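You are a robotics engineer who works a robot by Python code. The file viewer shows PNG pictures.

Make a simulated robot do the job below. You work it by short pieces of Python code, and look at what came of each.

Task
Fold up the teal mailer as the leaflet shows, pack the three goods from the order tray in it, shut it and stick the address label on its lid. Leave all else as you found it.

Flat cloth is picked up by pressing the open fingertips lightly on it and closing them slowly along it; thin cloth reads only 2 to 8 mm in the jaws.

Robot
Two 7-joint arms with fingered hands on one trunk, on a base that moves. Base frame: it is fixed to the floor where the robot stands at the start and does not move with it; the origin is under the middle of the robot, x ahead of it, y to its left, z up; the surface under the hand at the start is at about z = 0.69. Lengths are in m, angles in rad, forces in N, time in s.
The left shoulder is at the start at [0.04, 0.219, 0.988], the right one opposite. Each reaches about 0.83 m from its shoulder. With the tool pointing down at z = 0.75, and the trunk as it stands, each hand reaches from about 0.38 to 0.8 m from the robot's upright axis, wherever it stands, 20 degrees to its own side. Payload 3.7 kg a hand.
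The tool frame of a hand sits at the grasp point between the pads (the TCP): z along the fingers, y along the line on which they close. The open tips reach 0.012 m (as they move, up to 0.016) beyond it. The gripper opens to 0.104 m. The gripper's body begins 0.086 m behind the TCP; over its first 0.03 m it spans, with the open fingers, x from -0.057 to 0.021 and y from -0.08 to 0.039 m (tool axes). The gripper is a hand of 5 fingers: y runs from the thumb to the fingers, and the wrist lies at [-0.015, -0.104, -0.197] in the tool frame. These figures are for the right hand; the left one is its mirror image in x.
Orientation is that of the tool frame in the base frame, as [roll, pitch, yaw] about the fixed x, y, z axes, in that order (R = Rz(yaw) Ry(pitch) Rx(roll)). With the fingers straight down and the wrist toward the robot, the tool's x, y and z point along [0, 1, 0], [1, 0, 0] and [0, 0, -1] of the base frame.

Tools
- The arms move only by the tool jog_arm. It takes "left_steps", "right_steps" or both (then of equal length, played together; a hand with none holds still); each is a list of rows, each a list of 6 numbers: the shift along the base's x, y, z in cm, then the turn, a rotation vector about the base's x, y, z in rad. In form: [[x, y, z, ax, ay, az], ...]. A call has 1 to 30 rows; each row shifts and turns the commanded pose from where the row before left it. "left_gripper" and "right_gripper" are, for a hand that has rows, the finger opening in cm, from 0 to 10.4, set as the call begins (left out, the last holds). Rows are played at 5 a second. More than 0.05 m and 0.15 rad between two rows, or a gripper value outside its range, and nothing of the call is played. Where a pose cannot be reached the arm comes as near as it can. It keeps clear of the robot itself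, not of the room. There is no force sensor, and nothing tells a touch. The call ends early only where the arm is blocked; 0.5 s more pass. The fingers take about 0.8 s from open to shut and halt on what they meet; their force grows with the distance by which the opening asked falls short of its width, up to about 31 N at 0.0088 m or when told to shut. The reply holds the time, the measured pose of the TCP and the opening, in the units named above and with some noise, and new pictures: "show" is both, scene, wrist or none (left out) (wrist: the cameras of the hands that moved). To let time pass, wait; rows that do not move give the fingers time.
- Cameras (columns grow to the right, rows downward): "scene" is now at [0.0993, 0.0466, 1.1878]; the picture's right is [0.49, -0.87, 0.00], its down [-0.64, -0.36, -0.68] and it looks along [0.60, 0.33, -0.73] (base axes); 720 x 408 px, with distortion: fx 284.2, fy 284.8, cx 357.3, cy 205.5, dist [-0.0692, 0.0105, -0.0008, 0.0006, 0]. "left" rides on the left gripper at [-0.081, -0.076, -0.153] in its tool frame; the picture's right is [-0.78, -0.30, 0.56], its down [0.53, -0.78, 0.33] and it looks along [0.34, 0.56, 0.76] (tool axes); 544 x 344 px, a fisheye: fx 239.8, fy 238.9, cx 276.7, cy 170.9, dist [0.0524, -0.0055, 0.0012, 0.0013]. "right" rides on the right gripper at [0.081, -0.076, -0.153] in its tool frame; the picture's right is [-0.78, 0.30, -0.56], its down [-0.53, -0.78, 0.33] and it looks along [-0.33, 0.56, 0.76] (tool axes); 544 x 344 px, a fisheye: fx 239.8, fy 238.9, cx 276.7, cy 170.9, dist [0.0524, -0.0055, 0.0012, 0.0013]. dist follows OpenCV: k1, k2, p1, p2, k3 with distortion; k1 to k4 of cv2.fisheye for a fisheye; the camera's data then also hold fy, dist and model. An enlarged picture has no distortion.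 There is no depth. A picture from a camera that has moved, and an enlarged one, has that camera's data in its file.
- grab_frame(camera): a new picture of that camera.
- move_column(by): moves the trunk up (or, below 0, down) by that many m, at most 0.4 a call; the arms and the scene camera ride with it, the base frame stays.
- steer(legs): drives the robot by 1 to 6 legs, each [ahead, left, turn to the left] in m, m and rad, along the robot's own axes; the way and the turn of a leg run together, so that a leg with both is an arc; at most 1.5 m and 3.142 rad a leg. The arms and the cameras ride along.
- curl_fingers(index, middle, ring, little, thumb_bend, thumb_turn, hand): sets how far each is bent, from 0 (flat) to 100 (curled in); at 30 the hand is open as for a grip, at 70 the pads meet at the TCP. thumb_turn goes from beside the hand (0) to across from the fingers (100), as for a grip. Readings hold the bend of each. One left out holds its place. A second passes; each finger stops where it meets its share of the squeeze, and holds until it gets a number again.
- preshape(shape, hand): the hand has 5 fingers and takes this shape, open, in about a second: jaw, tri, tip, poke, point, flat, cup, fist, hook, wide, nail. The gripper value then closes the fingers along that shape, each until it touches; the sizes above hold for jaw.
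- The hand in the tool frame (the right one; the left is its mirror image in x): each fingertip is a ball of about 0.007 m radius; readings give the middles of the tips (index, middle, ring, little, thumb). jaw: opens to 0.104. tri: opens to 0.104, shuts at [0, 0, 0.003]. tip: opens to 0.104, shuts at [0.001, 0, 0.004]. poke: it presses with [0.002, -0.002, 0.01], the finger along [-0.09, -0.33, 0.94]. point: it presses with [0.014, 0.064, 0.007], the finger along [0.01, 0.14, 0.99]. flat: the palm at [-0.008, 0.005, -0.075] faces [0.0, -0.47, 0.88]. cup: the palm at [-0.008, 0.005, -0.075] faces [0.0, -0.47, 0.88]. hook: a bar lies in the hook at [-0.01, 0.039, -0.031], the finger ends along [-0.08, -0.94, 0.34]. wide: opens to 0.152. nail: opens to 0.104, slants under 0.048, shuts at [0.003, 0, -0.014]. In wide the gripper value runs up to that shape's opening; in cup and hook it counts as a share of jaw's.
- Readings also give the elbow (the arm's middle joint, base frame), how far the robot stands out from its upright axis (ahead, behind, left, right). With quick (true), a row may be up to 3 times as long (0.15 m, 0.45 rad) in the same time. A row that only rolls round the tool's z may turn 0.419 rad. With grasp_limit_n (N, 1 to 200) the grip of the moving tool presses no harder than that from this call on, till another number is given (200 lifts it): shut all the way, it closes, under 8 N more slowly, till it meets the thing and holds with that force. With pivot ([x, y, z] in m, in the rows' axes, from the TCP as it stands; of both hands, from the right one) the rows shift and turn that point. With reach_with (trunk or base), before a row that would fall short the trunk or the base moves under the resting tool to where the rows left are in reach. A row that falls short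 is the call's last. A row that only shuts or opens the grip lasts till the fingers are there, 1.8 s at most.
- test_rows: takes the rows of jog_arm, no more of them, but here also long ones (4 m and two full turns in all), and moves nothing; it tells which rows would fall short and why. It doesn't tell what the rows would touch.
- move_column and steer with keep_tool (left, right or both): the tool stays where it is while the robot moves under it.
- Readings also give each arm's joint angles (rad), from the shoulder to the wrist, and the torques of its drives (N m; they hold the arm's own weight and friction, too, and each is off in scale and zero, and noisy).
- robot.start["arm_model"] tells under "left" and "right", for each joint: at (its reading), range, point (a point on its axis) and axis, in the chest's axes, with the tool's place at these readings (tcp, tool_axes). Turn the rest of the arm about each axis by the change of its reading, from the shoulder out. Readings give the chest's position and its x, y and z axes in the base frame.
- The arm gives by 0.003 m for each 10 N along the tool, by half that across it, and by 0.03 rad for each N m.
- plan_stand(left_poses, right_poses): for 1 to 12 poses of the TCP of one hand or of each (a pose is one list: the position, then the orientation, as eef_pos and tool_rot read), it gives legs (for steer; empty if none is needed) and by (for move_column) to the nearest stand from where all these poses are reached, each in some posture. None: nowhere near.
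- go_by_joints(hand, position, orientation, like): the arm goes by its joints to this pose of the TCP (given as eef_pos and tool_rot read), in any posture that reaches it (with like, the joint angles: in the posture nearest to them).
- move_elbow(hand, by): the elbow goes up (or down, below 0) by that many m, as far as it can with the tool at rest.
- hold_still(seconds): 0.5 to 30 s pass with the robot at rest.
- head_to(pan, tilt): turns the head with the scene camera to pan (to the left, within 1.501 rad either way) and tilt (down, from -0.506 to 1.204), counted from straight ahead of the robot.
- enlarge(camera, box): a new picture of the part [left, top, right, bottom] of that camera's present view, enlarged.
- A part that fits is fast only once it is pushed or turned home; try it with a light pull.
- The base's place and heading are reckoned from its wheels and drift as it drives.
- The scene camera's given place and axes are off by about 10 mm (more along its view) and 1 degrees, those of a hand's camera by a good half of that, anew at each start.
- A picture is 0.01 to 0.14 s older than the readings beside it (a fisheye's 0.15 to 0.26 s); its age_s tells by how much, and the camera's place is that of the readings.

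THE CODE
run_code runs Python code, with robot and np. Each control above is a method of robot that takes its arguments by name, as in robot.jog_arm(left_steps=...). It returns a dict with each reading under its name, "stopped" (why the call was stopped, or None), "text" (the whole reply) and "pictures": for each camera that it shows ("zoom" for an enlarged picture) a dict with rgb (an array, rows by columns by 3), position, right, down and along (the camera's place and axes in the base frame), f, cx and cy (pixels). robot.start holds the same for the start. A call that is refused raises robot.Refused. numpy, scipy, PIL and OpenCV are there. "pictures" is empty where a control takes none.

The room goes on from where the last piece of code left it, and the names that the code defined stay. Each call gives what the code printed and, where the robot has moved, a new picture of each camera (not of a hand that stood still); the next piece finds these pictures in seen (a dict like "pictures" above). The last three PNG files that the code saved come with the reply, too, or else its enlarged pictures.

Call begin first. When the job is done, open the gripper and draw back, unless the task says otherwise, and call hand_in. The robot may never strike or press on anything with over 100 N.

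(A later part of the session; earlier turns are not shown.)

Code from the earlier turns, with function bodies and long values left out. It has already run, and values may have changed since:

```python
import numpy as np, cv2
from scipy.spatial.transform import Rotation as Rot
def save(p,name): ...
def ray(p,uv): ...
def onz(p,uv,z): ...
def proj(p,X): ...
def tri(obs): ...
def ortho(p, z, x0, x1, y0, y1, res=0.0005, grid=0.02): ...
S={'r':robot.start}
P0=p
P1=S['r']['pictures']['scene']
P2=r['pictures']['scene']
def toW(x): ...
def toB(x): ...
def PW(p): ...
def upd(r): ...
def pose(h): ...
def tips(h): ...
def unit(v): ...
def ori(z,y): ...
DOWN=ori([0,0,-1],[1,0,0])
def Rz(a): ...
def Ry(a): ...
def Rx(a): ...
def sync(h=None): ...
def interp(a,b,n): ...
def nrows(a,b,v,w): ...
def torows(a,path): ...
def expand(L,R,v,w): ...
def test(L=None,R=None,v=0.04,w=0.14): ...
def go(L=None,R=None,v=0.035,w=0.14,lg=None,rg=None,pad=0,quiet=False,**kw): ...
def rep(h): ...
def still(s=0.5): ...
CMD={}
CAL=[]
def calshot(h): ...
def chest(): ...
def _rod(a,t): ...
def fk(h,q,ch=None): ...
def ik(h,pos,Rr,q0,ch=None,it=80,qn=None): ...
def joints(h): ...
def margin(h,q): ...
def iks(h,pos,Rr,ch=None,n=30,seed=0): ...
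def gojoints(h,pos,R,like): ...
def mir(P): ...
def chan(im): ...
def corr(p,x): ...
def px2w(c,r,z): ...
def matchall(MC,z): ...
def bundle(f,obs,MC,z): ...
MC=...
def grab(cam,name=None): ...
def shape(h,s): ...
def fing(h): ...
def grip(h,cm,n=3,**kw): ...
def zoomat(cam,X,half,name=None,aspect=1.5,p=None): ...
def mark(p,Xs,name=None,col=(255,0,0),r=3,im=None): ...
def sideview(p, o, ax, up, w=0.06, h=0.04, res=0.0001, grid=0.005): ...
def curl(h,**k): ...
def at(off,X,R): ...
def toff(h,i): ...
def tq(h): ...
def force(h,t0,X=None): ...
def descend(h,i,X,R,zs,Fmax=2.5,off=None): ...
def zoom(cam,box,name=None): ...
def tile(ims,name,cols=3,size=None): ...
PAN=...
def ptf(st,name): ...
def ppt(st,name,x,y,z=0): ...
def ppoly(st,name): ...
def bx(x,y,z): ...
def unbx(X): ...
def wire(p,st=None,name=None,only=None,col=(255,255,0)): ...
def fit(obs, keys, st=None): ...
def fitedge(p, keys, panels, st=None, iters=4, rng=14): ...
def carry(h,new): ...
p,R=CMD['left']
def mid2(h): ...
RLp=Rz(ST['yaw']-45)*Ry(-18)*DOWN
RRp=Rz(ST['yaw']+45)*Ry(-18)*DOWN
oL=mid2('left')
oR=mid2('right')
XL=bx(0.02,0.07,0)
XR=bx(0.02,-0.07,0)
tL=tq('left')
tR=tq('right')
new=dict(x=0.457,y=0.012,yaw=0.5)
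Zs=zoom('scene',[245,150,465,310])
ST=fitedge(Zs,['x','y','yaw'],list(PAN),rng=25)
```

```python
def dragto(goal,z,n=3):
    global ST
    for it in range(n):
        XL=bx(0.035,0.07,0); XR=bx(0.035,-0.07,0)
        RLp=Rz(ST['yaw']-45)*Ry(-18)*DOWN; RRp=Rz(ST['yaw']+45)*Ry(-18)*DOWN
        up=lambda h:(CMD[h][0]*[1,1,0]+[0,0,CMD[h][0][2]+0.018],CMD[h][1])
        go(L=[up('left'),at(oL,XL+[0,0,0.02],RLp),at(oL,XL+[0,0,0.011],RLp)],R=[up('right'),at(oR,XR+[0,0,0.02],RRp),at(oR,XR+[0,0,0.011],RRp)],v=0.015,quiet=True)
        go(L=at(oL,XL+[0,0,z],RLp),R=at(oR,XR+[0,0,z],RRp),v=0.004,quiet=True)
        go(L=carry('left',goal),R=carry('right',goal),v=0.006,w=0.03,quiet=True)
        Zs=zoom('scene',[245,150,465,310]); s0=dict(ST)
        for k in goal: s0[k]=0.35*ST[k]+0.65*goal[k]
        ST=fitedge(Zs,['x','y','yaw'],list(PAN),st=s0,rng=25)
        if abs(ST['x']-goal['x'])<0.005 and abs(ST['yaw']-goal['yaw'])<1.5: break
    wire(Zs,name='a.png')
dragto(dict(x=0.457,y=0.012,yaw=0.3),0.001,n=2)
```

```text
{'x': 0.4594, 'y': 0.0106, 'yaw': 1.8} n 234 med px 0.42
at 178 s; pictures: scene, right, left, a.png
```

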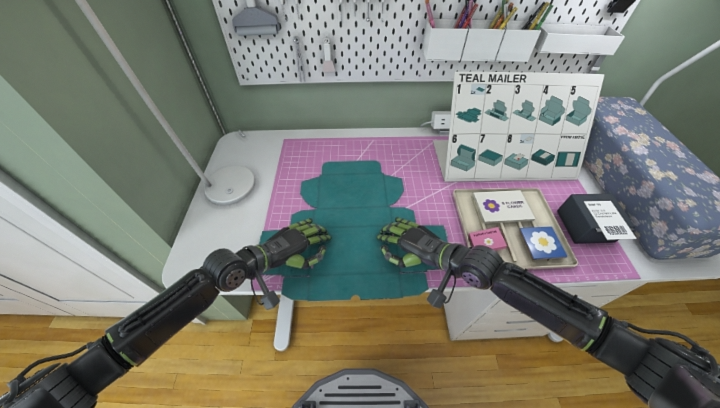

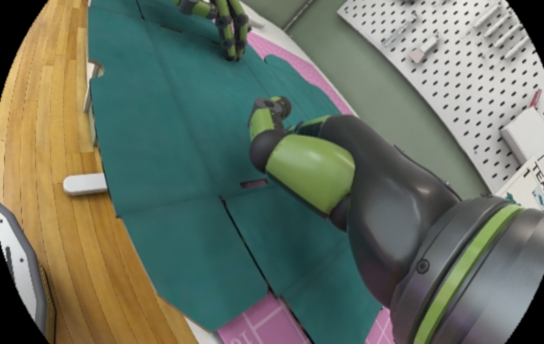

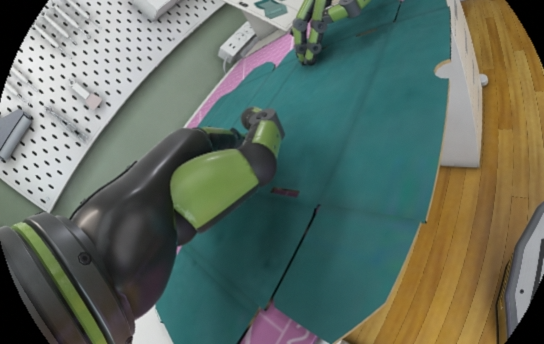

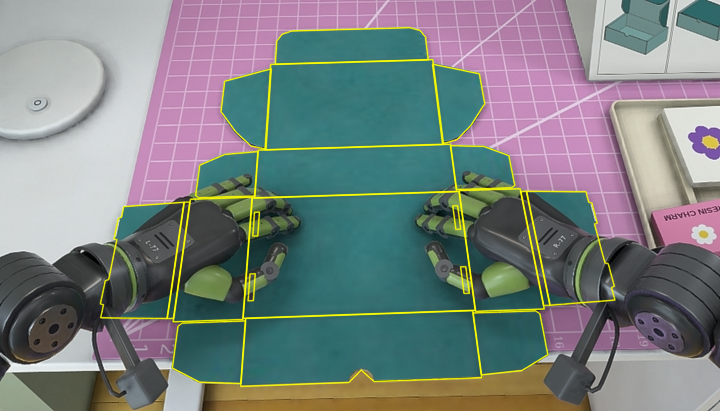

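```python
def up(h,dz): return (CMD[h][0]+[0,0,dz],CMD[h][1])
go(L=up('left',0.07),R=up('right',0.09))
shape('left','jaw'); grip('left',6.0)
shape('right','nail'); grip('right',3.0); curl('right',index=100,middle=100,ring=100,little=100)
RH=Rz(ST['yaw']-80)*DOWN; X=bx(0.015,0.055,0)
RR=Rz(15)*Ry(-25)*DOWN; oR=toff('right',4)
def fw(th,r=0.052,y=-0.05,d=0.0085):
    t=np.radians(th); return bx(-0.0665-r*np.cos(t)-d*np.sin(t),y,r*np.sin(t)-d*np.cos(t))
print(test(R=[at(oR,[0.31,-0.06,0.76],RR),at(oR,[0.31,-0.04,0.678],RR)]))
go(L=([X[0],X[1],0.74],RH),R=at(oR,[0.31,-0.06,0.76],RR))
go(L=([X[0],X[1],0.71],RH),R=at(oR,[0.31,-0.04,0.72],RR),v=0.015); still(); t0L=tq('left')
go(L=([X[0],X[1],0.702],RH),v=0.004); print(force('left',t0L))
go(R=[at(oR,[0.31,-0.04,0.679],RR),at(oR,fw(-5,0.054),RR)],v=0.01); print(fw(-5,0.054),tips('right'))
```

```text
left pos [0.4421 0.1273 0.7434] err mm [ 0.1 -1.6  1.9] rot err [0.001 0.003 0.001] open 0.0499
right pos [ 0.4437 -0.1036  0.7616] err mm [-0.2  0.7 -0.1] rot err [-0.004 -0.    -0.   ] open 0.0496
left jaw open 0.0985 bend [30.0, 30.0, 30.0, 31.0, 32.0, 96.0] tips [[-0.0057, 0.0589, 0.0028], [0.011, 0.0581, 0.0041], [0.027, 0.06, -0.0001], [0.0439, 0.0569, -0.018], [-0.0018, -0.0562, 0.0032]]
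left jaw open 0.0604 bend [47.0, 47.0, 47.0, 47.0, 47.0, 100.0] tips [[-0.0063, 0.0373, 0.0037], [0.0117, 0.0371, 0.0045], [0.0266, 0.0371, 0.0005], [0.0434, 0.0402, -0.012], [-0.0004, -0.0375, 0.0023]]
right nail open 0.0961 bend [32.0, 90.0, 92.0, 92.0, 32.0, 89.0] tips [[0.0004, 0.0558, 0.003], [-0.0084, -0.004, -0.042], [-0.0246, -0.0069, -0.05], [-0.0372, -0.0091, -0.0552], [0.0059, -0.0557, 0.0032]]
right nail open 0.0294 bend [70.0, 93.0, 95.0, 96.0, 50.0, 100.0] tips [[0.0019, 0.0227, -0.0132], [-0.0098, -0.0037, -0.0472], [-0.0251, -0.0071, -0.055], [-0.0369, -0.0085, -0.0624], [0.0018, -0.0234, -0.015]]
right fingers open 0.0127 bend [89.0, 100.0, 100.0, 100.0, 50.0, 100.0] tips [[0.0058, -0.0093, -0.0394], [-0.0093, -0.0074, -0.0569], [-0.0239, -0.0099, -0.0609], [-0.036, -0.0087, -0.0672], [0.0018, -0.0234, -0.015]]
every row is in reach
right fingertips at the last pose, as now bent (base frame): [[0.23, 0.596, 0.705], [0.232, 0.58, 0.723], [0.234, 0.566, 0.726], [0.238, 0.554, 0.731], [0.23, 0.593, 0.678]]
left pos [0.4715 0.0662 0.7404] err mm [-1.1  0.2  0.4] rot err [ 0.006  0.001 -0.002] open 0.0606
right pos [ 0.3362 -0.0539  0.7572] err mm [-0.9  0.8  0.9] rot err [ 0.001 -0.002  0.001] open 0.0313
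left pos [0.4731 0.0655 0.7111] err mm [ 0.5 -0.5  1.1] rot err [0.004 0.001 0.   ] open 0.0606
right pos [ 0.3363 -0.0339  0.718 ] err mm [-0.7  0.7  1.7] rot err [-0.001 -0.003  0.002] open 0.0313
left pos [0.4734 0.0651 0.7074] err mm [ 0.7 -1.   5.4] rot err [ 0.    -0.003  0.   ] open 0.0601
[-1.4997  1.6333  8.0782]
right pos [ 0.3674 -0.0389  0.6763] err mm [-1.1 -1.2  0.5] rot err [-0.001 -0.003  0.002] open 0.0313
[ 0.3415 -0.0431  0.6795] [[ 0.3381 -0.0413  0.7265]
 [ 0.3401 -0.0558  0.7247]
 [ 0.3391 -0.0711  0.7289]
 [ 0.3417 -0.083   0.7335]
 [ 0.3404 -0.0443  0.6799]]
at 192 s; pictures: scene, right, left
```

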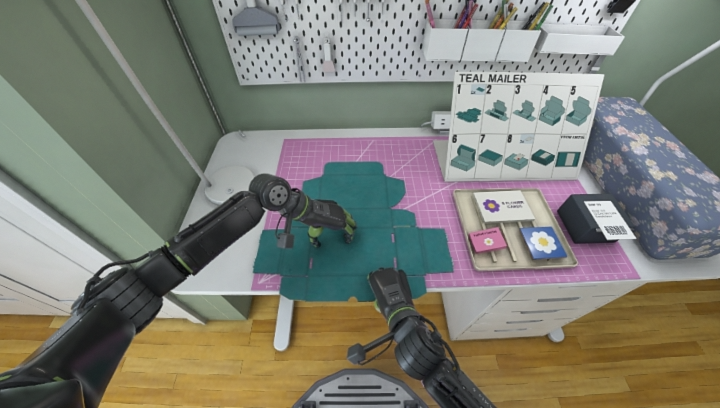

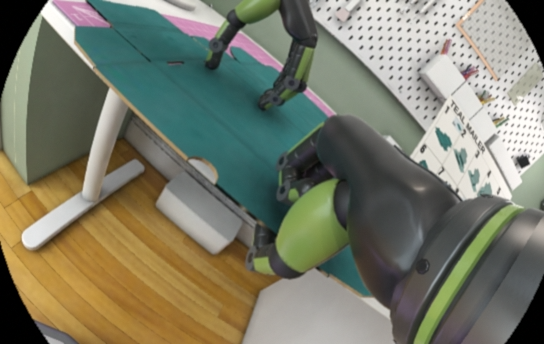

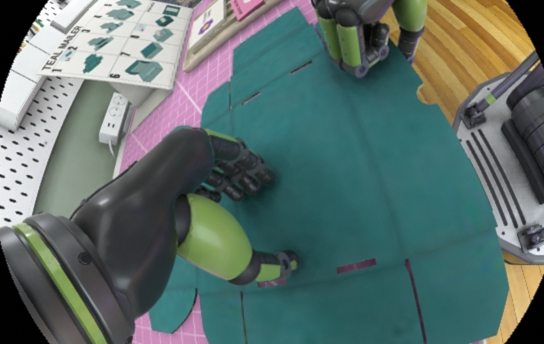

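```python
still(); t0R=tq('right')
go(R=[at(oR,fw(t,0.054),RR) for t in np.arange(0,61,6)],v=0.01); print(force('right',t0R))
a=grab('left')
go(R=[at(oR,fw(t,0.053),RR) for t in np.arange(66,97,6)],v=0.01); print(force('right',t0R))
b=grab('left'); b2=zoom('scene',[245,150,465,310])
go(R=[at(oR,fw(t,0.053),RR) for t in np.arange(90,49,-8)],v=0.01)
still(1.0)
c=grab('left'); c2=zoom('scene',[245,150,465,310])
tile([a,wire(b,dict(ST,front=96),only=['front','feL','feR','base']),wire(c,dict(ST,front=75),only=['front','feL','feR','base'])],'a.png'); tile([b2,c2],'b.png')
```

```text
right pos [ 0.383  -0.0394  0.7314] err mm [-4.2 -2.3 -0.1] rot err [-0.001 -0.004  0.003] open 0.0339
[-7.5113 -3.8617 -2.4735]
right pos [ 0.4169 -0.037   0.7428] err mm [-1.7 -0.8  0.2] rot err [ 0.001 -0.003  0.004] open 0.0339
[-9.1008 -3.2664 -1.139 ]
right pos [ 0.381  -0.0377  0.7246] err mm [-0.  -0.4  0.5] rot err [ 0.001 -0.003  0.004] open 0.0316
at 200 s; pictures: scene, right, a.png, b.png
```

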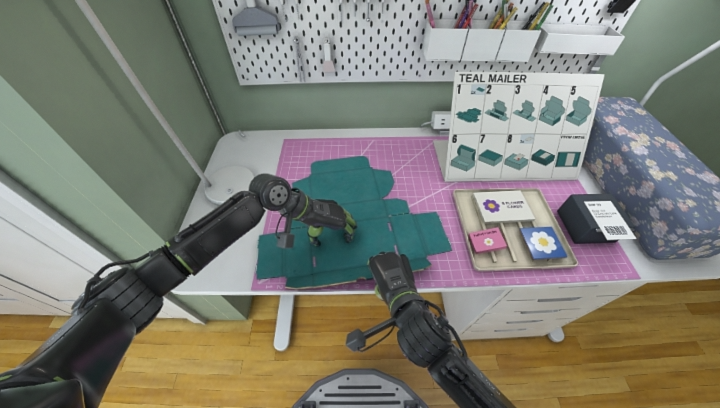

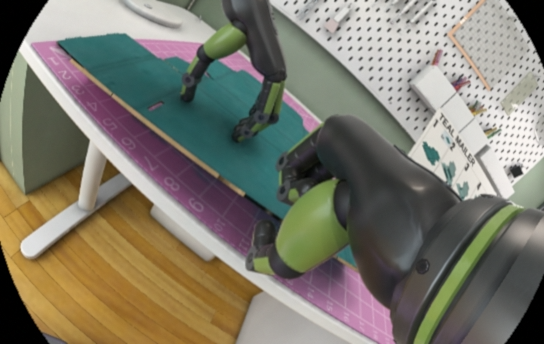

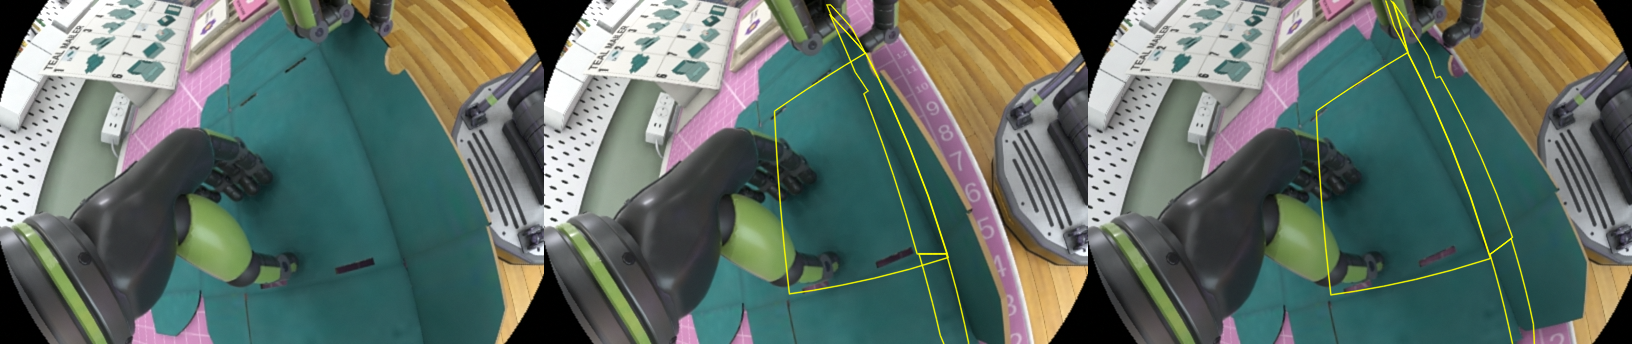

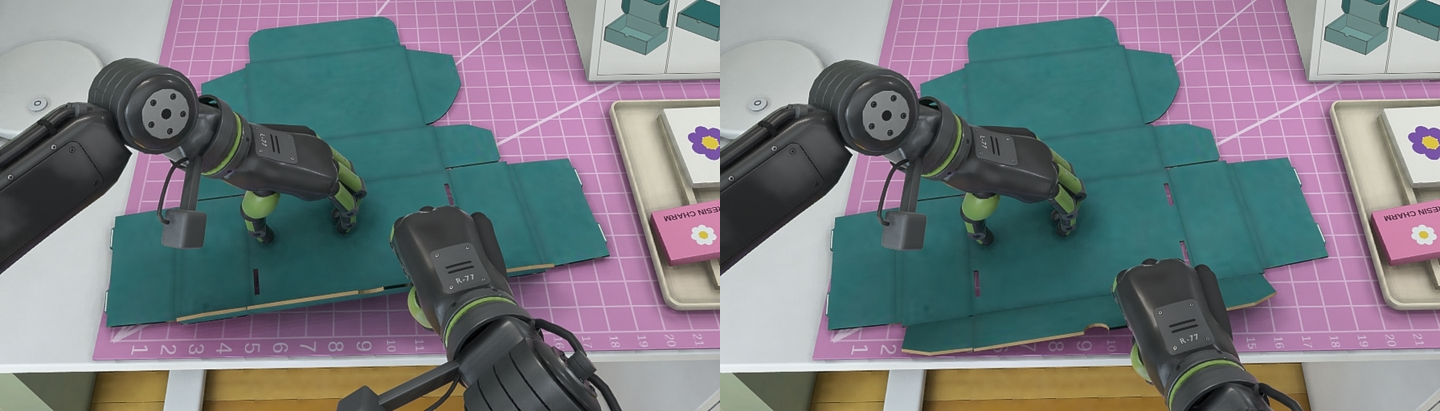

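```python
flat=['base','back','lid','tuck','beL','beR','dustL','dustR','sideL','sideR','inL','inR','slot0L','slot0R','slot1R']
ST=fitedge(c2,['x','y','yaw'],flat,st=dict(x=0.478,y=0.008,yaw=8),rng=25)
ST=fit([(c2,[185,353],'feL',-.111,.1665),(c2,[555,292],'feR',-.111,-.1665),(c2,[361,333],'front',-.1295,.011)],['front'],st=dict(ST,front=45))
s2=fit([(b2,[177,320],'feL',-.111,.1665),(b2,[554,266],'feR',-.111,-.1665)],['front'],st=dict(ST,front=65))
tile([wire(b2,s2),wire(c2)],'a.png')
```

```text
{'x': 0.4755, 'y': 0.0115, 'yaw': 8.8} n 210 med px 0.39
{'front': 36.1} res mm [3.7 1.4 2.1]
{'front': 69.6} res mm [1.1 2.2]
at 200 s; pictures: a.png
```

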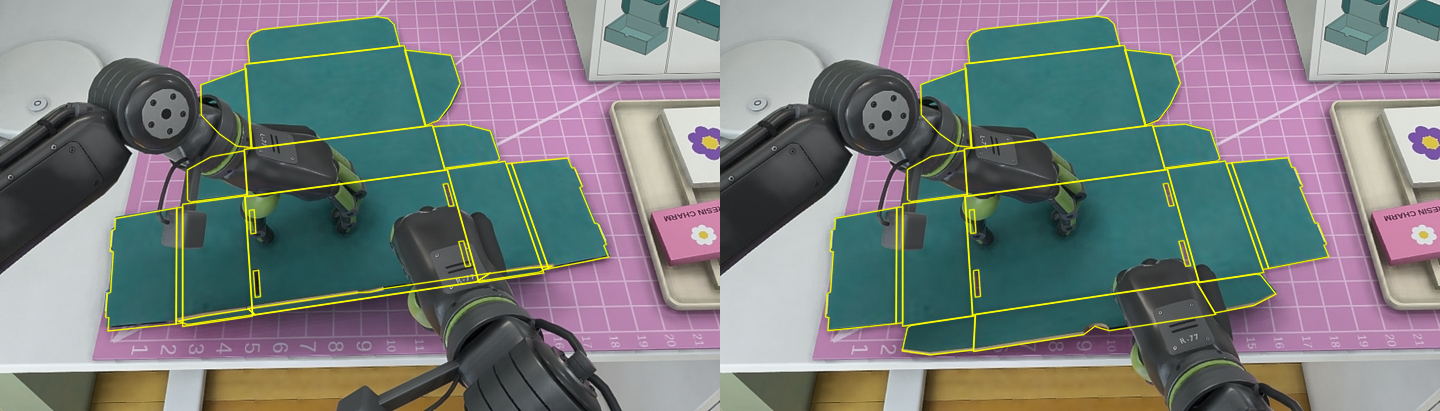

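```python
go(L=up('left',0.02),v=0.01)
RH=Rz(ST['yaw']-85)*DOWN; X=bx(0.015,0.05,0)
go(L=([X[0],X[1],0.711],RH),v=0.015); still(); t0L=tq('left')
for z in (0.702,0.698,0.694,0.691):
    go(L=([X[0],X[1],z],RH),v=0.004,quiet=True); F=force('left',t0L); print(z,np.round(F,1),np.round((pose('left')[0]-CMD['left'][0])*1000,1),S['r']['left_bend'],tips('left')[:,2])
    if F[2]>19: break
```

```text
left pos [0.4729 0.0659 0.7225] err mm [ 0.2 -0.2  0.5] rot err [ 0.003  0.003 -0.001] open 0.0596
left pos [0.4833 0.0611 0.7135] err mm [ 0.6 -2.2  2.5] rot err [ 0.004  0.003 -0.002] open 0.0596
0.702 [-1.3 -0.2  7.9] [ 2.  -2.6  4.9] [48.0, 47.0, 47.0, 47.0, 48.0, 100.0] [0.7028 0.7031 0.7067 0.7192 0.7037]
0.698 [-0.8 -0.2 12.4] [ 2.1 -3.   9.4] [46.0, 48.0, 47.0, 47.0, 46.0, 100.0] [0.7043 0.7034 0.7069 0.7195 0.7045]
0.694 [-1.6  0.2 18.6] [ 2.3 -3.5 13.4] [47.0, 47.0, 47.0, 47.0, 45.0, 100.0] [0.7033 0.7032 0.7071 0.7196 0.7049]
0.691 [-1.5  0.5 22.5] [ 3.  -4.2 17.1] [48.0, 47.0, 47.0, 47.0, 46.0, 99.0] [0.7052 0.7047 0.7079 0.7205 0.7054]
at 206 s; pictures: scene, left
```

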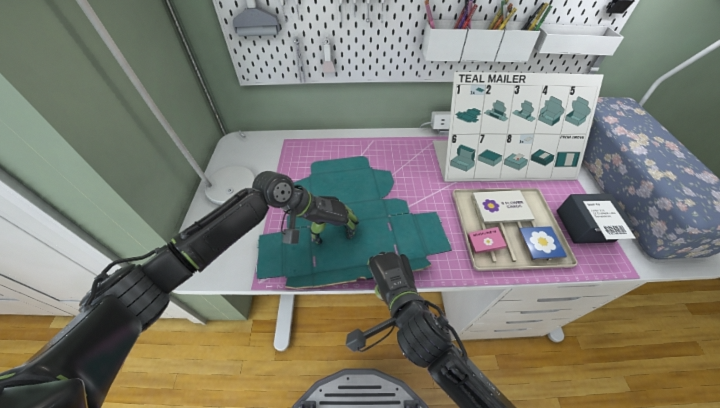

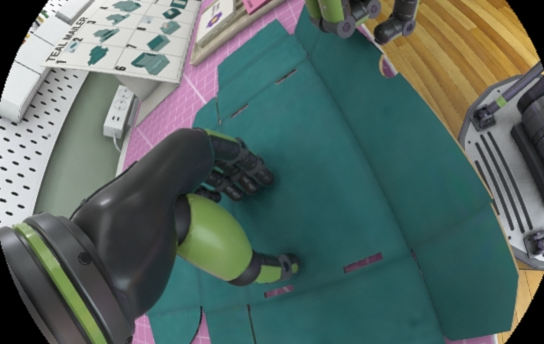

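```python
RR=Rz(ST['yaw']+10)*Ry(-25)*DOWN
go(R=[at(oR,bx(-0.14,-0.055,0.03),RR),at(oR,bx(-0.135,-0.055,0.014),RR),at(oR,fw(25,0.051,-0.055),RR)],v=0.012); still(); t0R=tq('right')
ims=[]
for seg in (np.arange(30,71,5),np.arange(75,101,5),np.arange(105,131,5)):
    go(R=[at(oR,fw(t,0.051,-0.055),RR) for t in seg],v=0.01); print(seg[-1],np.round(force('right',t0R),1),unbx(tips('right')[4]))
    ims.append(zoom('scene',[245,165,465,310]))
go(R=[at(oR,fw(t,0.051,-0.055),RR) for t in np.arange(125,59,-8)],v=0.01); still(1)
ims.append(zoom('scene',[245,165,465,310]))
tile(ims,'a.png',cols=2)
```

```text
right pos [ 0.3951 -0.0549  0.7007] err mm [-0.6 -1.5 -2.1] rot err [-0.002  0.001 -0.   ] open 0.0316
right pos [ 0.4183 -0.0507  0.7332] err mm [-1.5 -1.  -0.8] rot err [-0.     0.001 -0.002] open 0.0335
70 [-4.1 -1.7 -3.9] [-0.0945 -0.0553  0.0432]
right pos [ 0.4431 -0.0487  0.7403] err mm [-2.3 -2.9 -0.4] rot err [-0.002  0.001 -0.001] open 0.0331
100 [-7.3 -3.2 -2. ] [-0.0696 -0.0572  0.0503]
right pos [ 0.4701 -0.0421  0.7358] err mm [-0.8 -0.3  2.3] rot err [-0.001 -0.001  0.001] open 0.0321
130 [-10.3  -3.1   0.3] [-0.0424 -0.0553  0.0467]
right pos [ 0.4131 -0.0514  0.7289] err mm [-0.1 -0.6 -0.6] rot err [-0.003 -0.001 -0.   ] open 0.0315
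at 218 s; pictures: scene, right, a.png
```

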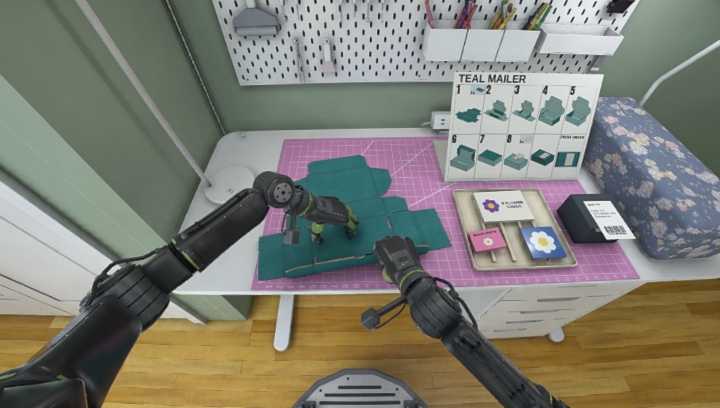

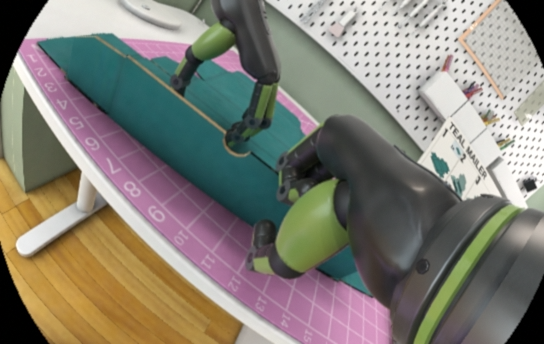

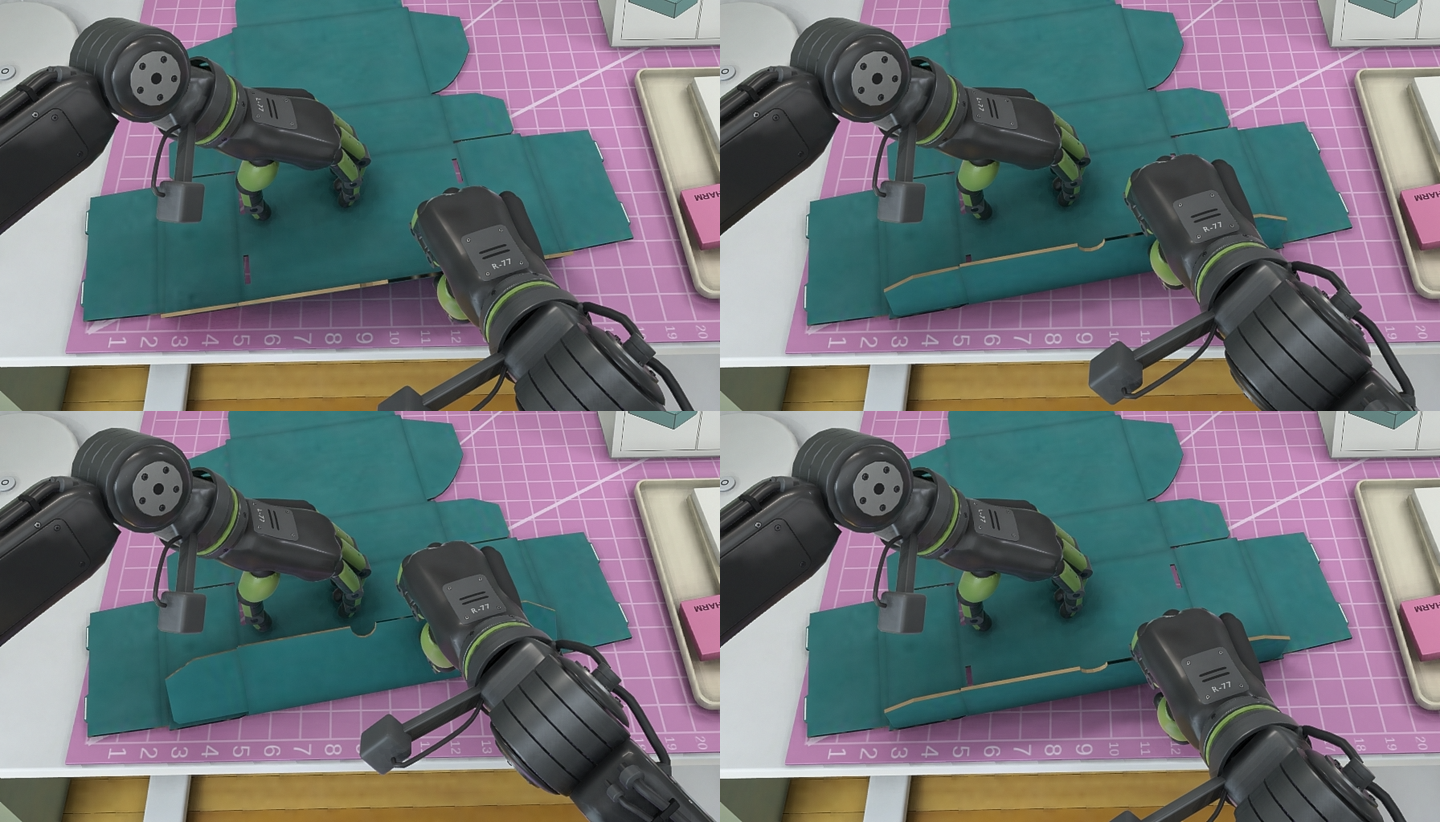

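```python
ST=fitedge(ims[3],['x','y','yaw'],flat,rng=20)
s2=fit([(ims[2],[167,263],'feL',-.111,.1665),(ims[2],[555,198],'feR',-.111,-.1665),(ims[2],[352,216],'front',-.1295,.011)],['front'],st=dict(ST,front=125))
ST=fit([(ims[3],[165,300],'feL',-.111,.1665),(ims[3],[570,226],'feR',-.111,-.1665),(ims[3],[361,255],'front',-.1295,.011)],['front'],st=dict(ST,front=90))
tile([wire(ims[2],s2),wire(ims[3])],'a.png')
```

```text
{'x': 0.4789, 'y': 0.0101, 'yaw': 11.0} n 211 med px 0.55
{'front': 129.0} res mm [3.7 1.7 2.8]
{'front': 83.5} res mm [0.4 0.8 1.1]
at 218 s; pictures: a.png
```

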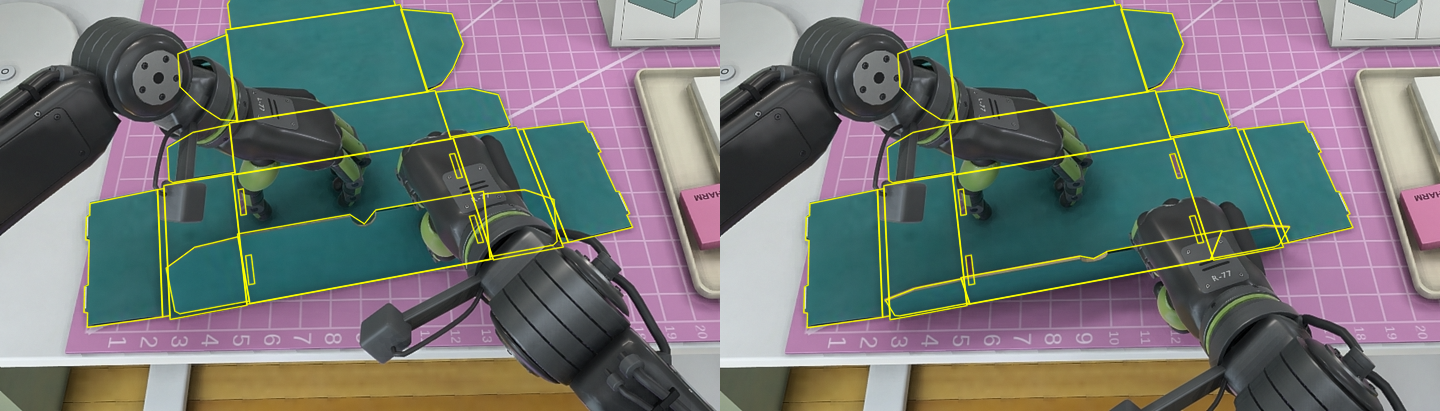

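```python
RR=Rz(ST['yaw']+10)*Ry(-25)*DOWN
go(R=[at(oR,fw(t,0.051,-0.045),RR) for t in np.arange(70,131,6)],v=0.01); print(np.round(force('right',t0R),1))
still(6); print(np.round(force('right',t0R),1))
a=zoom('scene',[245,165,465,310])
go(R=[at(oR,fw(t,0.051,-0.045),RR) for t in np.arange(125,59,-8)],v=0.01); still(1)
b=zoom('scene',[245,165,465,310])
ST=fitedge(b,['x','y','yaw'],flat,rng=12)
tile([wire(a,dict(ST,front=130)),wire(b,dict(ST,front=88))],'a.png'); tile([a,b],'b.png')
```

```text
right pos [ 0.4712 -0.0348  0.7339] err mm [-3.1 -1.3  0.4] rot err [ 0.002 -0.002  0.002] open 0.0316
[-10.3  -3.7   1.3]
[-8.  -2.8  0.4]
right pos [ 0.4142 -0.0459  0.7297] err mm [-2.8 -1.2  0.2] rot err [ 0.002 -0.002  0.002] open 0.0313
{'x': 0.4789, 'y': 0.0103, 'yaw': 11.1} n 199 med px 0.52
at 230 s; pictures: scene, right, a.png, b.png
```

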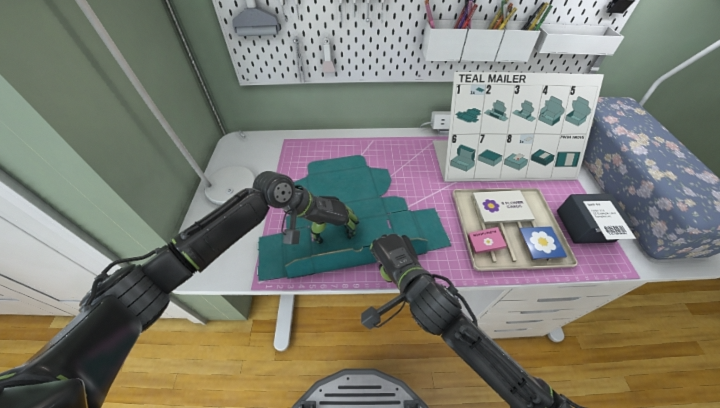

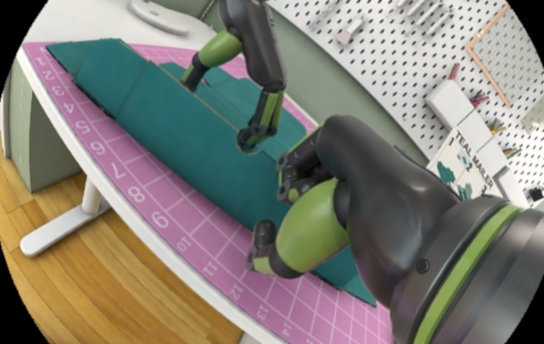

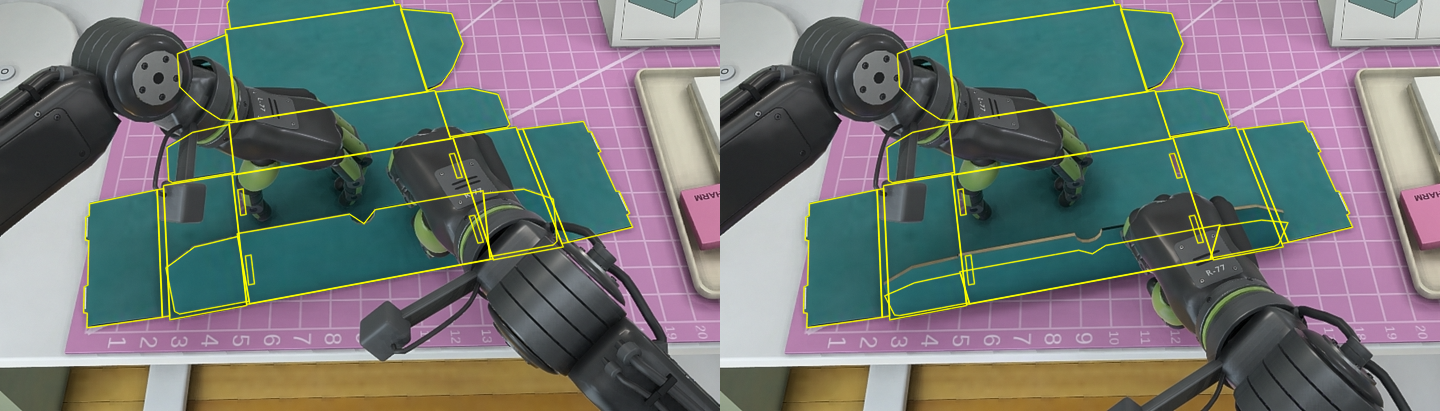

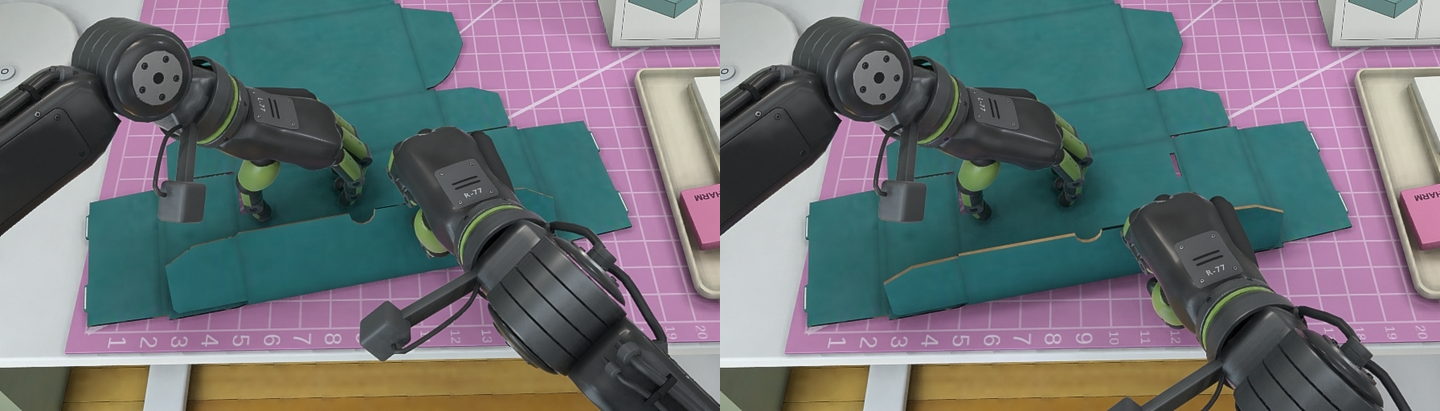

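```python
s2=fit([(a,[166,265],'feL',-.111,.1665),(a,[554,197],'feR',-.111,-.1665),(a,[350,214],'front',-.1295,.011)],['front'],st=dict(ST,front=125))
ST=fit([(b,[165,285],'feL',-.111,.1665),(b,[564,211],'feR',-.111,-.1665),(b,[355,234],'front',-.1295,.011)],['front'],st=dict(ST,front=90))
still(10)
c=zoom('scene',[245,165,465,310]); tile([wire(b),wire(c)],'a.png')
```

```text
{'front': 131.1} res mm [1.6 1.7 1.2]
{'front': 101.5} res mm [1.2 1.4 0.4]
at 240 s; pictures: scene, a.png
```

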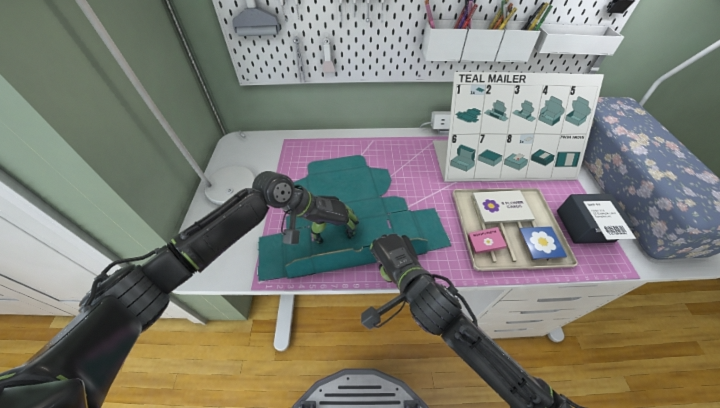

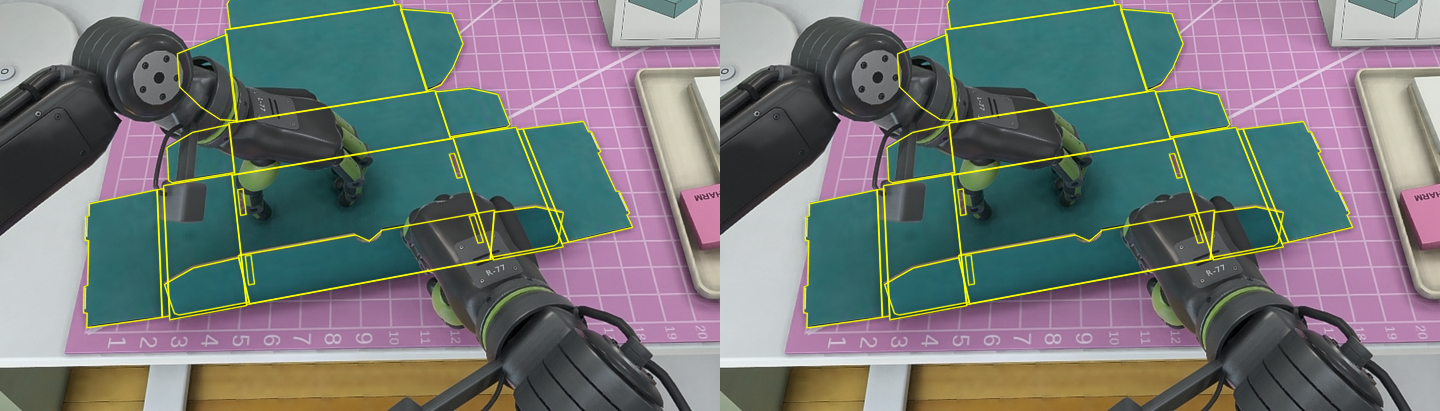

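```python
go(R=[at(oR,bx(-0.12,-0.06,0.05),RR),at(oR,bx(-0.12,-0.08,0.12),RR)])
shape('right','jaw'); grip('right',7.0)
RR=Rz(ST['yaw']+3)*DOWN; oR=mid2('right')
go(R=at(oR,bx(-0.033,-0.065,0.10),RR)); go(R=at(oR,bx(-0.035,-0.065,0.048),RR),v=0.015); still(); t0R=tq('right')
go(R=[at(oR,fw(t,0.05,-0.065,-0.0085),RR) for t in np.arange(100,69,-6)],v=0.01); print(np.round(force('right',t0R),1))
a=zoom('scene',[245,165,465,310]); still(10); print(np.round(force('right',t0R),1))
go(R=[at(oR,fw(t,0.05,-0.065,-0.0085),RR) for t in np.arange(76,113,6)],v=0.01); still(0.5)
b=zoom('scene',[245,165,465,310])
tile([wire(a,dict(ST,front=70)),wire(b,dict(ST,front=90))],'a.png'); tile([a,b],'b.png')
```

```text
right pos [ 0.3976 -0.0847  0.8104] err mm [-5.3 -1.6  1.4] rot err [ 0.002 -0.002  0.003] open 0.0313
right jaw open 0.0929 bend [32.0, 36.0, 37.0, 42.0, 34.0, 98.0] tips [[0.006, 0.0561, 0.0035], [-0.0109, 0.0512, 0.0039], [-0.0269, 0.0502, 0.0014], [-0.043, 0.0458, -0.0144], [-0.0004, -0.0575, 0.0018]]
right jaw open 0.0708 bend [43.0, 43.0, 43.0, 43.0, 43.0, 99.0] tips [[0.005, 0.0419, 0.0034], [-0.0113, 0.0417, 0.0043], [-0.0264, 0.0432, 0.0], [-0.0417, 0.0445, -0.0132], [-0.001, -0.0427, 0.003]]
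right pos [ 0.4166 -0.0677  0.7984] err mm [-1.1 -0.7  1.9] rot err [ 0.006 -0.001  0.006] open 0.0708
right pos [ 0.415  -0.0666  0.7455] err mm [-0.7  0.8  1. ] rot err [ 0.006 -0.001  0.004] open 0.0708
right pos [ 0.3766 -0.0758  0.7461] err mm [ 0.8 -0.7 -0.3] rot err [ 0.005 -0.003  0.004] open 0.0709
[ 3.  -0.2 -0.1]
[2.1 0.5 0.6]
right pos [ 0.4086 -0.0678  0.7396] err mm [-2.3  0.5 -0.1] rot err [ 0.006 -0.001  0.006] open 0.0694
at 262 s; pictures: scene, right, a.png, b.png
```

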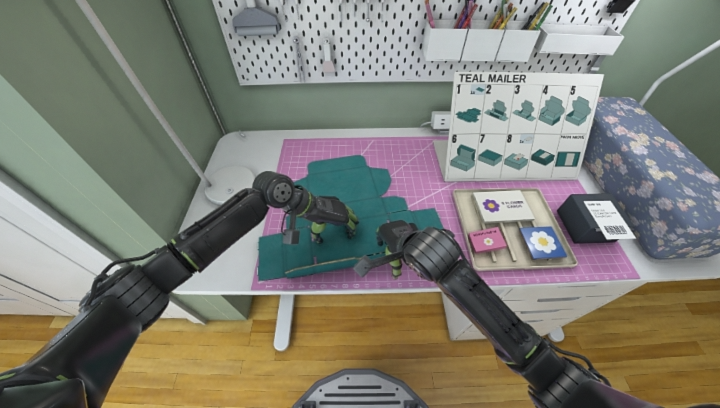

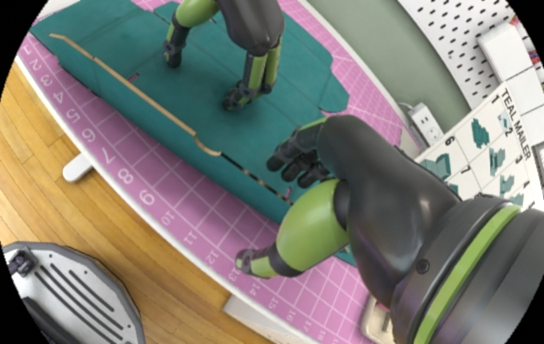

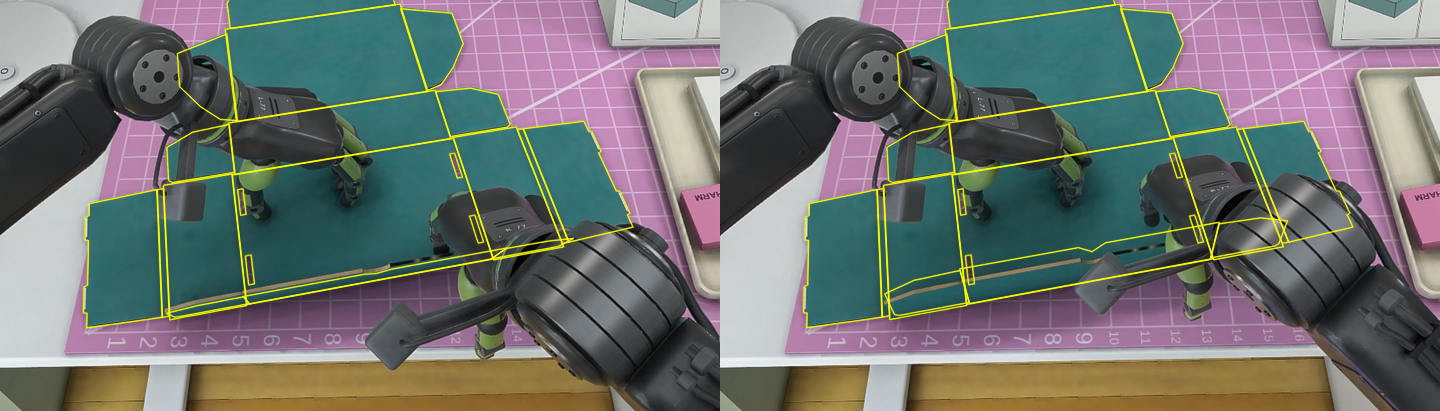

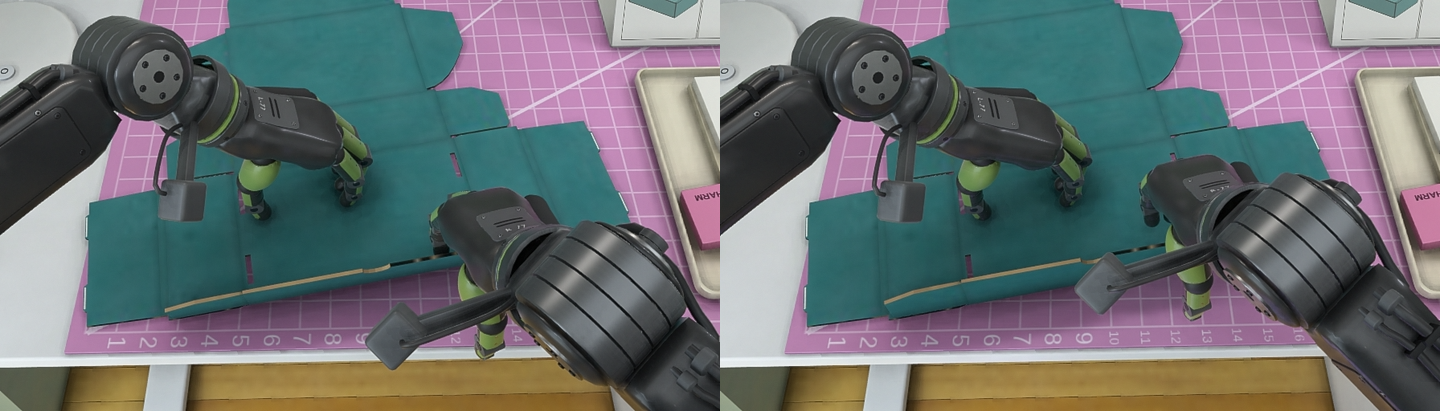

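```python
s2=fit([(a,[165,311],'feL',-.111,.1665),(a,[363,269],'front',-.1295,.011)],['front'],st=dict(ST,front=75))
ST=fit([(b,[165,303],'feL',-.111,.1665),(b,[361,259],'front',-.1295,.011)],['front'],st=dict(ST,front=80))
```

```text
{'front': 72.9} res mm [0.8 0.7]
{'front': 80.3} res mm [0.5 0.6]
at 262 s; pictures: none, as the robot has not moved
```

```python
go(R=at(oR,fw(100,0.05,-0.065,-0.0085),RR),v=0.01,quiet=True)
grip('right',3.0); oT=toff('right',4); print(unbx(tips('right')[4]),unbx(tips('right')[0]))
go(R=[at(oT,fw(t,0.05,-0.06),RR) for t in np.arange(80,105,6)],v=0.01)
still(7.5); a=zoom('scene',[245,165,465,310])
go(R=[at(oT,fw(t,0.05,-0.06),RR) for t in np.arange(98,73,-6)],v=0.01)
go(R=up('right',0.07),rg=5.0)
b=zoom('scene',[245,165,465,310])
tile([wire(a,dict(ST,front=104)),wire(b,dict(ST,front=88))],'a.png')
```

```text
right jaw open 0.0299 bend [57.0, 59.0, 59.0, 59.0, 59.0, 100.0] tips [[0.0053, 0.0231, 0.0048], [-0.0113, 0.0226, 0.0035], [-0.0266, 0.0217, -0.0005], [-0.042, 0.0238, -0.0122], [0.0004, -0.0234, 0.0031]]
[-0.1157 -0.0659  0.0483] [-0.0695 -0.0583  0.0469]
right pos [ 0.45   -0.0567  0.7468] err mm [-1.8 -1.4  0.4] rot err [ 0.005 -0.001  0.006] open 0.0312
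right pos [ 0.4238 -0.0599  0.742 ] err mm [-2.6  0.4  0.5] rot err [ 0.006 -0.003  0.006] open 0.0325
right pos [ 0.4252 -0.0595  0.8122] err mm [-1.2  0.7  0.7] rot err [ 0.005 -0.001  0.006] open 0.0503
at 277 s; pictures: scene, right, a.png
```

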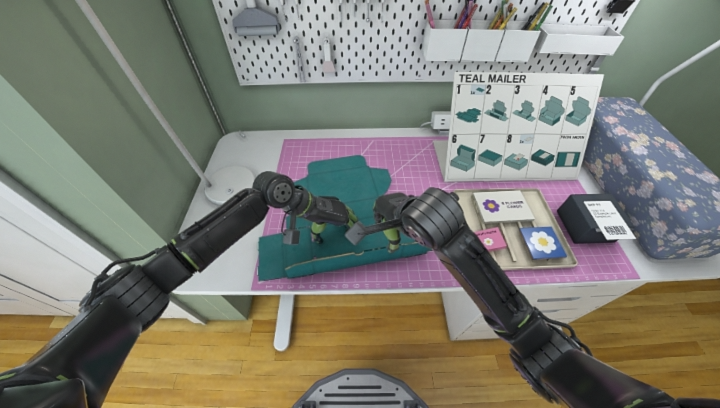

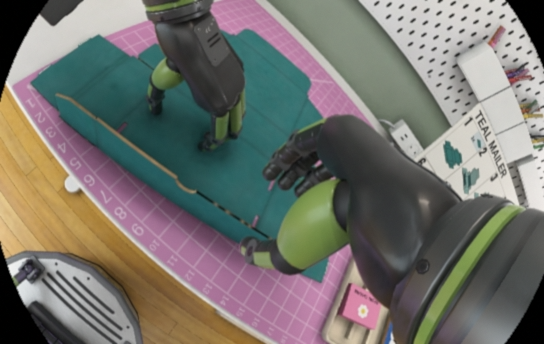

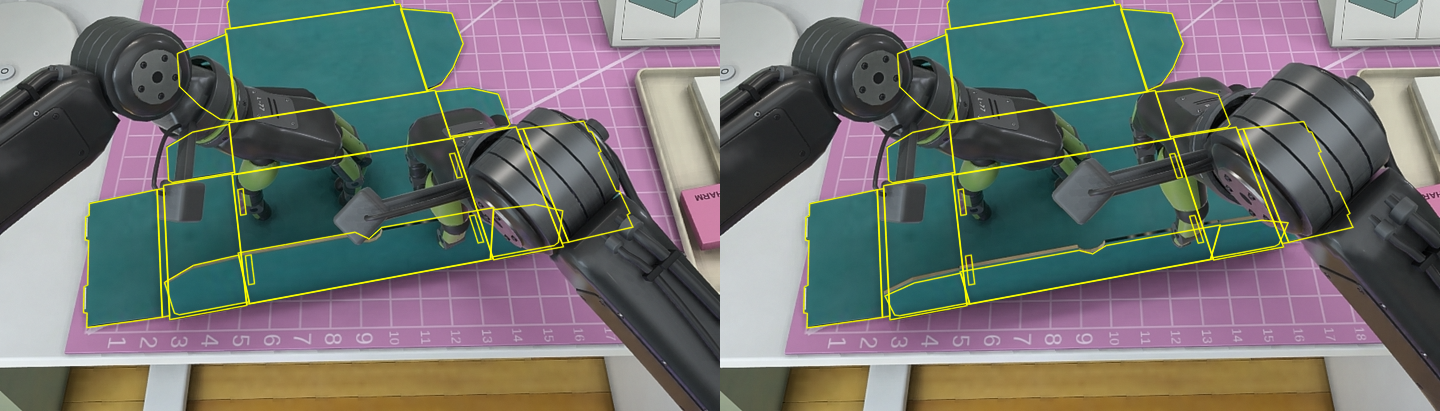

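```python
ST['front']=92
Ps=grab('scene'); P1w=corr(PW(P1),MC['scene']); P2w=corr(PW(P2),MC['scene'])
print('stem base',onz(Ps,[208,184],0.71),onz(P1w,[310,203],0.71))
# stem line: intersect the plane seen now with the rays seen before
n=np.cross(ray(Ps,[208,184])[0],ray(Ps,[76,0])[0])
for uv in ([300,140],[289,70],[289,40]):
    d=ray(P1w,uv)[0]; t=((Ps['position']-P1w['position'])@n)/(d@n); print('stem',P1w['position']+d*t)
P3=corr(CAL[-1]['p'],MC['scene'])
print('leaflet foot',onz(P3,[[563,129],[535,28]],0.692)); print('tray',onz(P3,[[585,148],[632,350]],0.705))
print('leaflet top',tri([(Ps,[455,71]),(P1w,[503,180])]),tri([(Ps,[605,73]),(corr(PW(P0),MC['scene']),[513,57])]))
print('lamp base',onz(Ps,[[230,184],[255,184]],0.705))
print('closet',onz(Ps,[[250,318],[205,322]],0.0))
```

```text
stem base [[0.6654 0.4414 0.71  ]] [[0.6584 0.4221 0.71  ]]
stem [0.6646 0.4654 0.9671]
stem [0.6522 0.4786 1.2205]
stem [0.6873 0.5198 1.3213]
leaflet foot [[ 0.6848 -0.2613  0.692 ]
 [ 0.8744 -0.2594  0.692 ]]
tray [[ 0.6426 -0.2755  0.705 ]
 [ 0.3908 -0.2658  0.705 ]]
leaflet top (array([ 0.8301, -0.2561,  0.9569]), [0.001290607093036517, 0.00129060709303639]) (array([ 0.8343, -0.6735,  0.9594]), [0.0024817244173024285, 0.002481724417302199])
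lamp base [[0.669  0.3772 0.705 ]
 [0.668  0.3014 0.705 ]]
closet [[0.4895 0.4969 0.    ]
 [0.4672 0.7034 0.    ]]
at 277 s; pictures: none, as the robot has not moved
```

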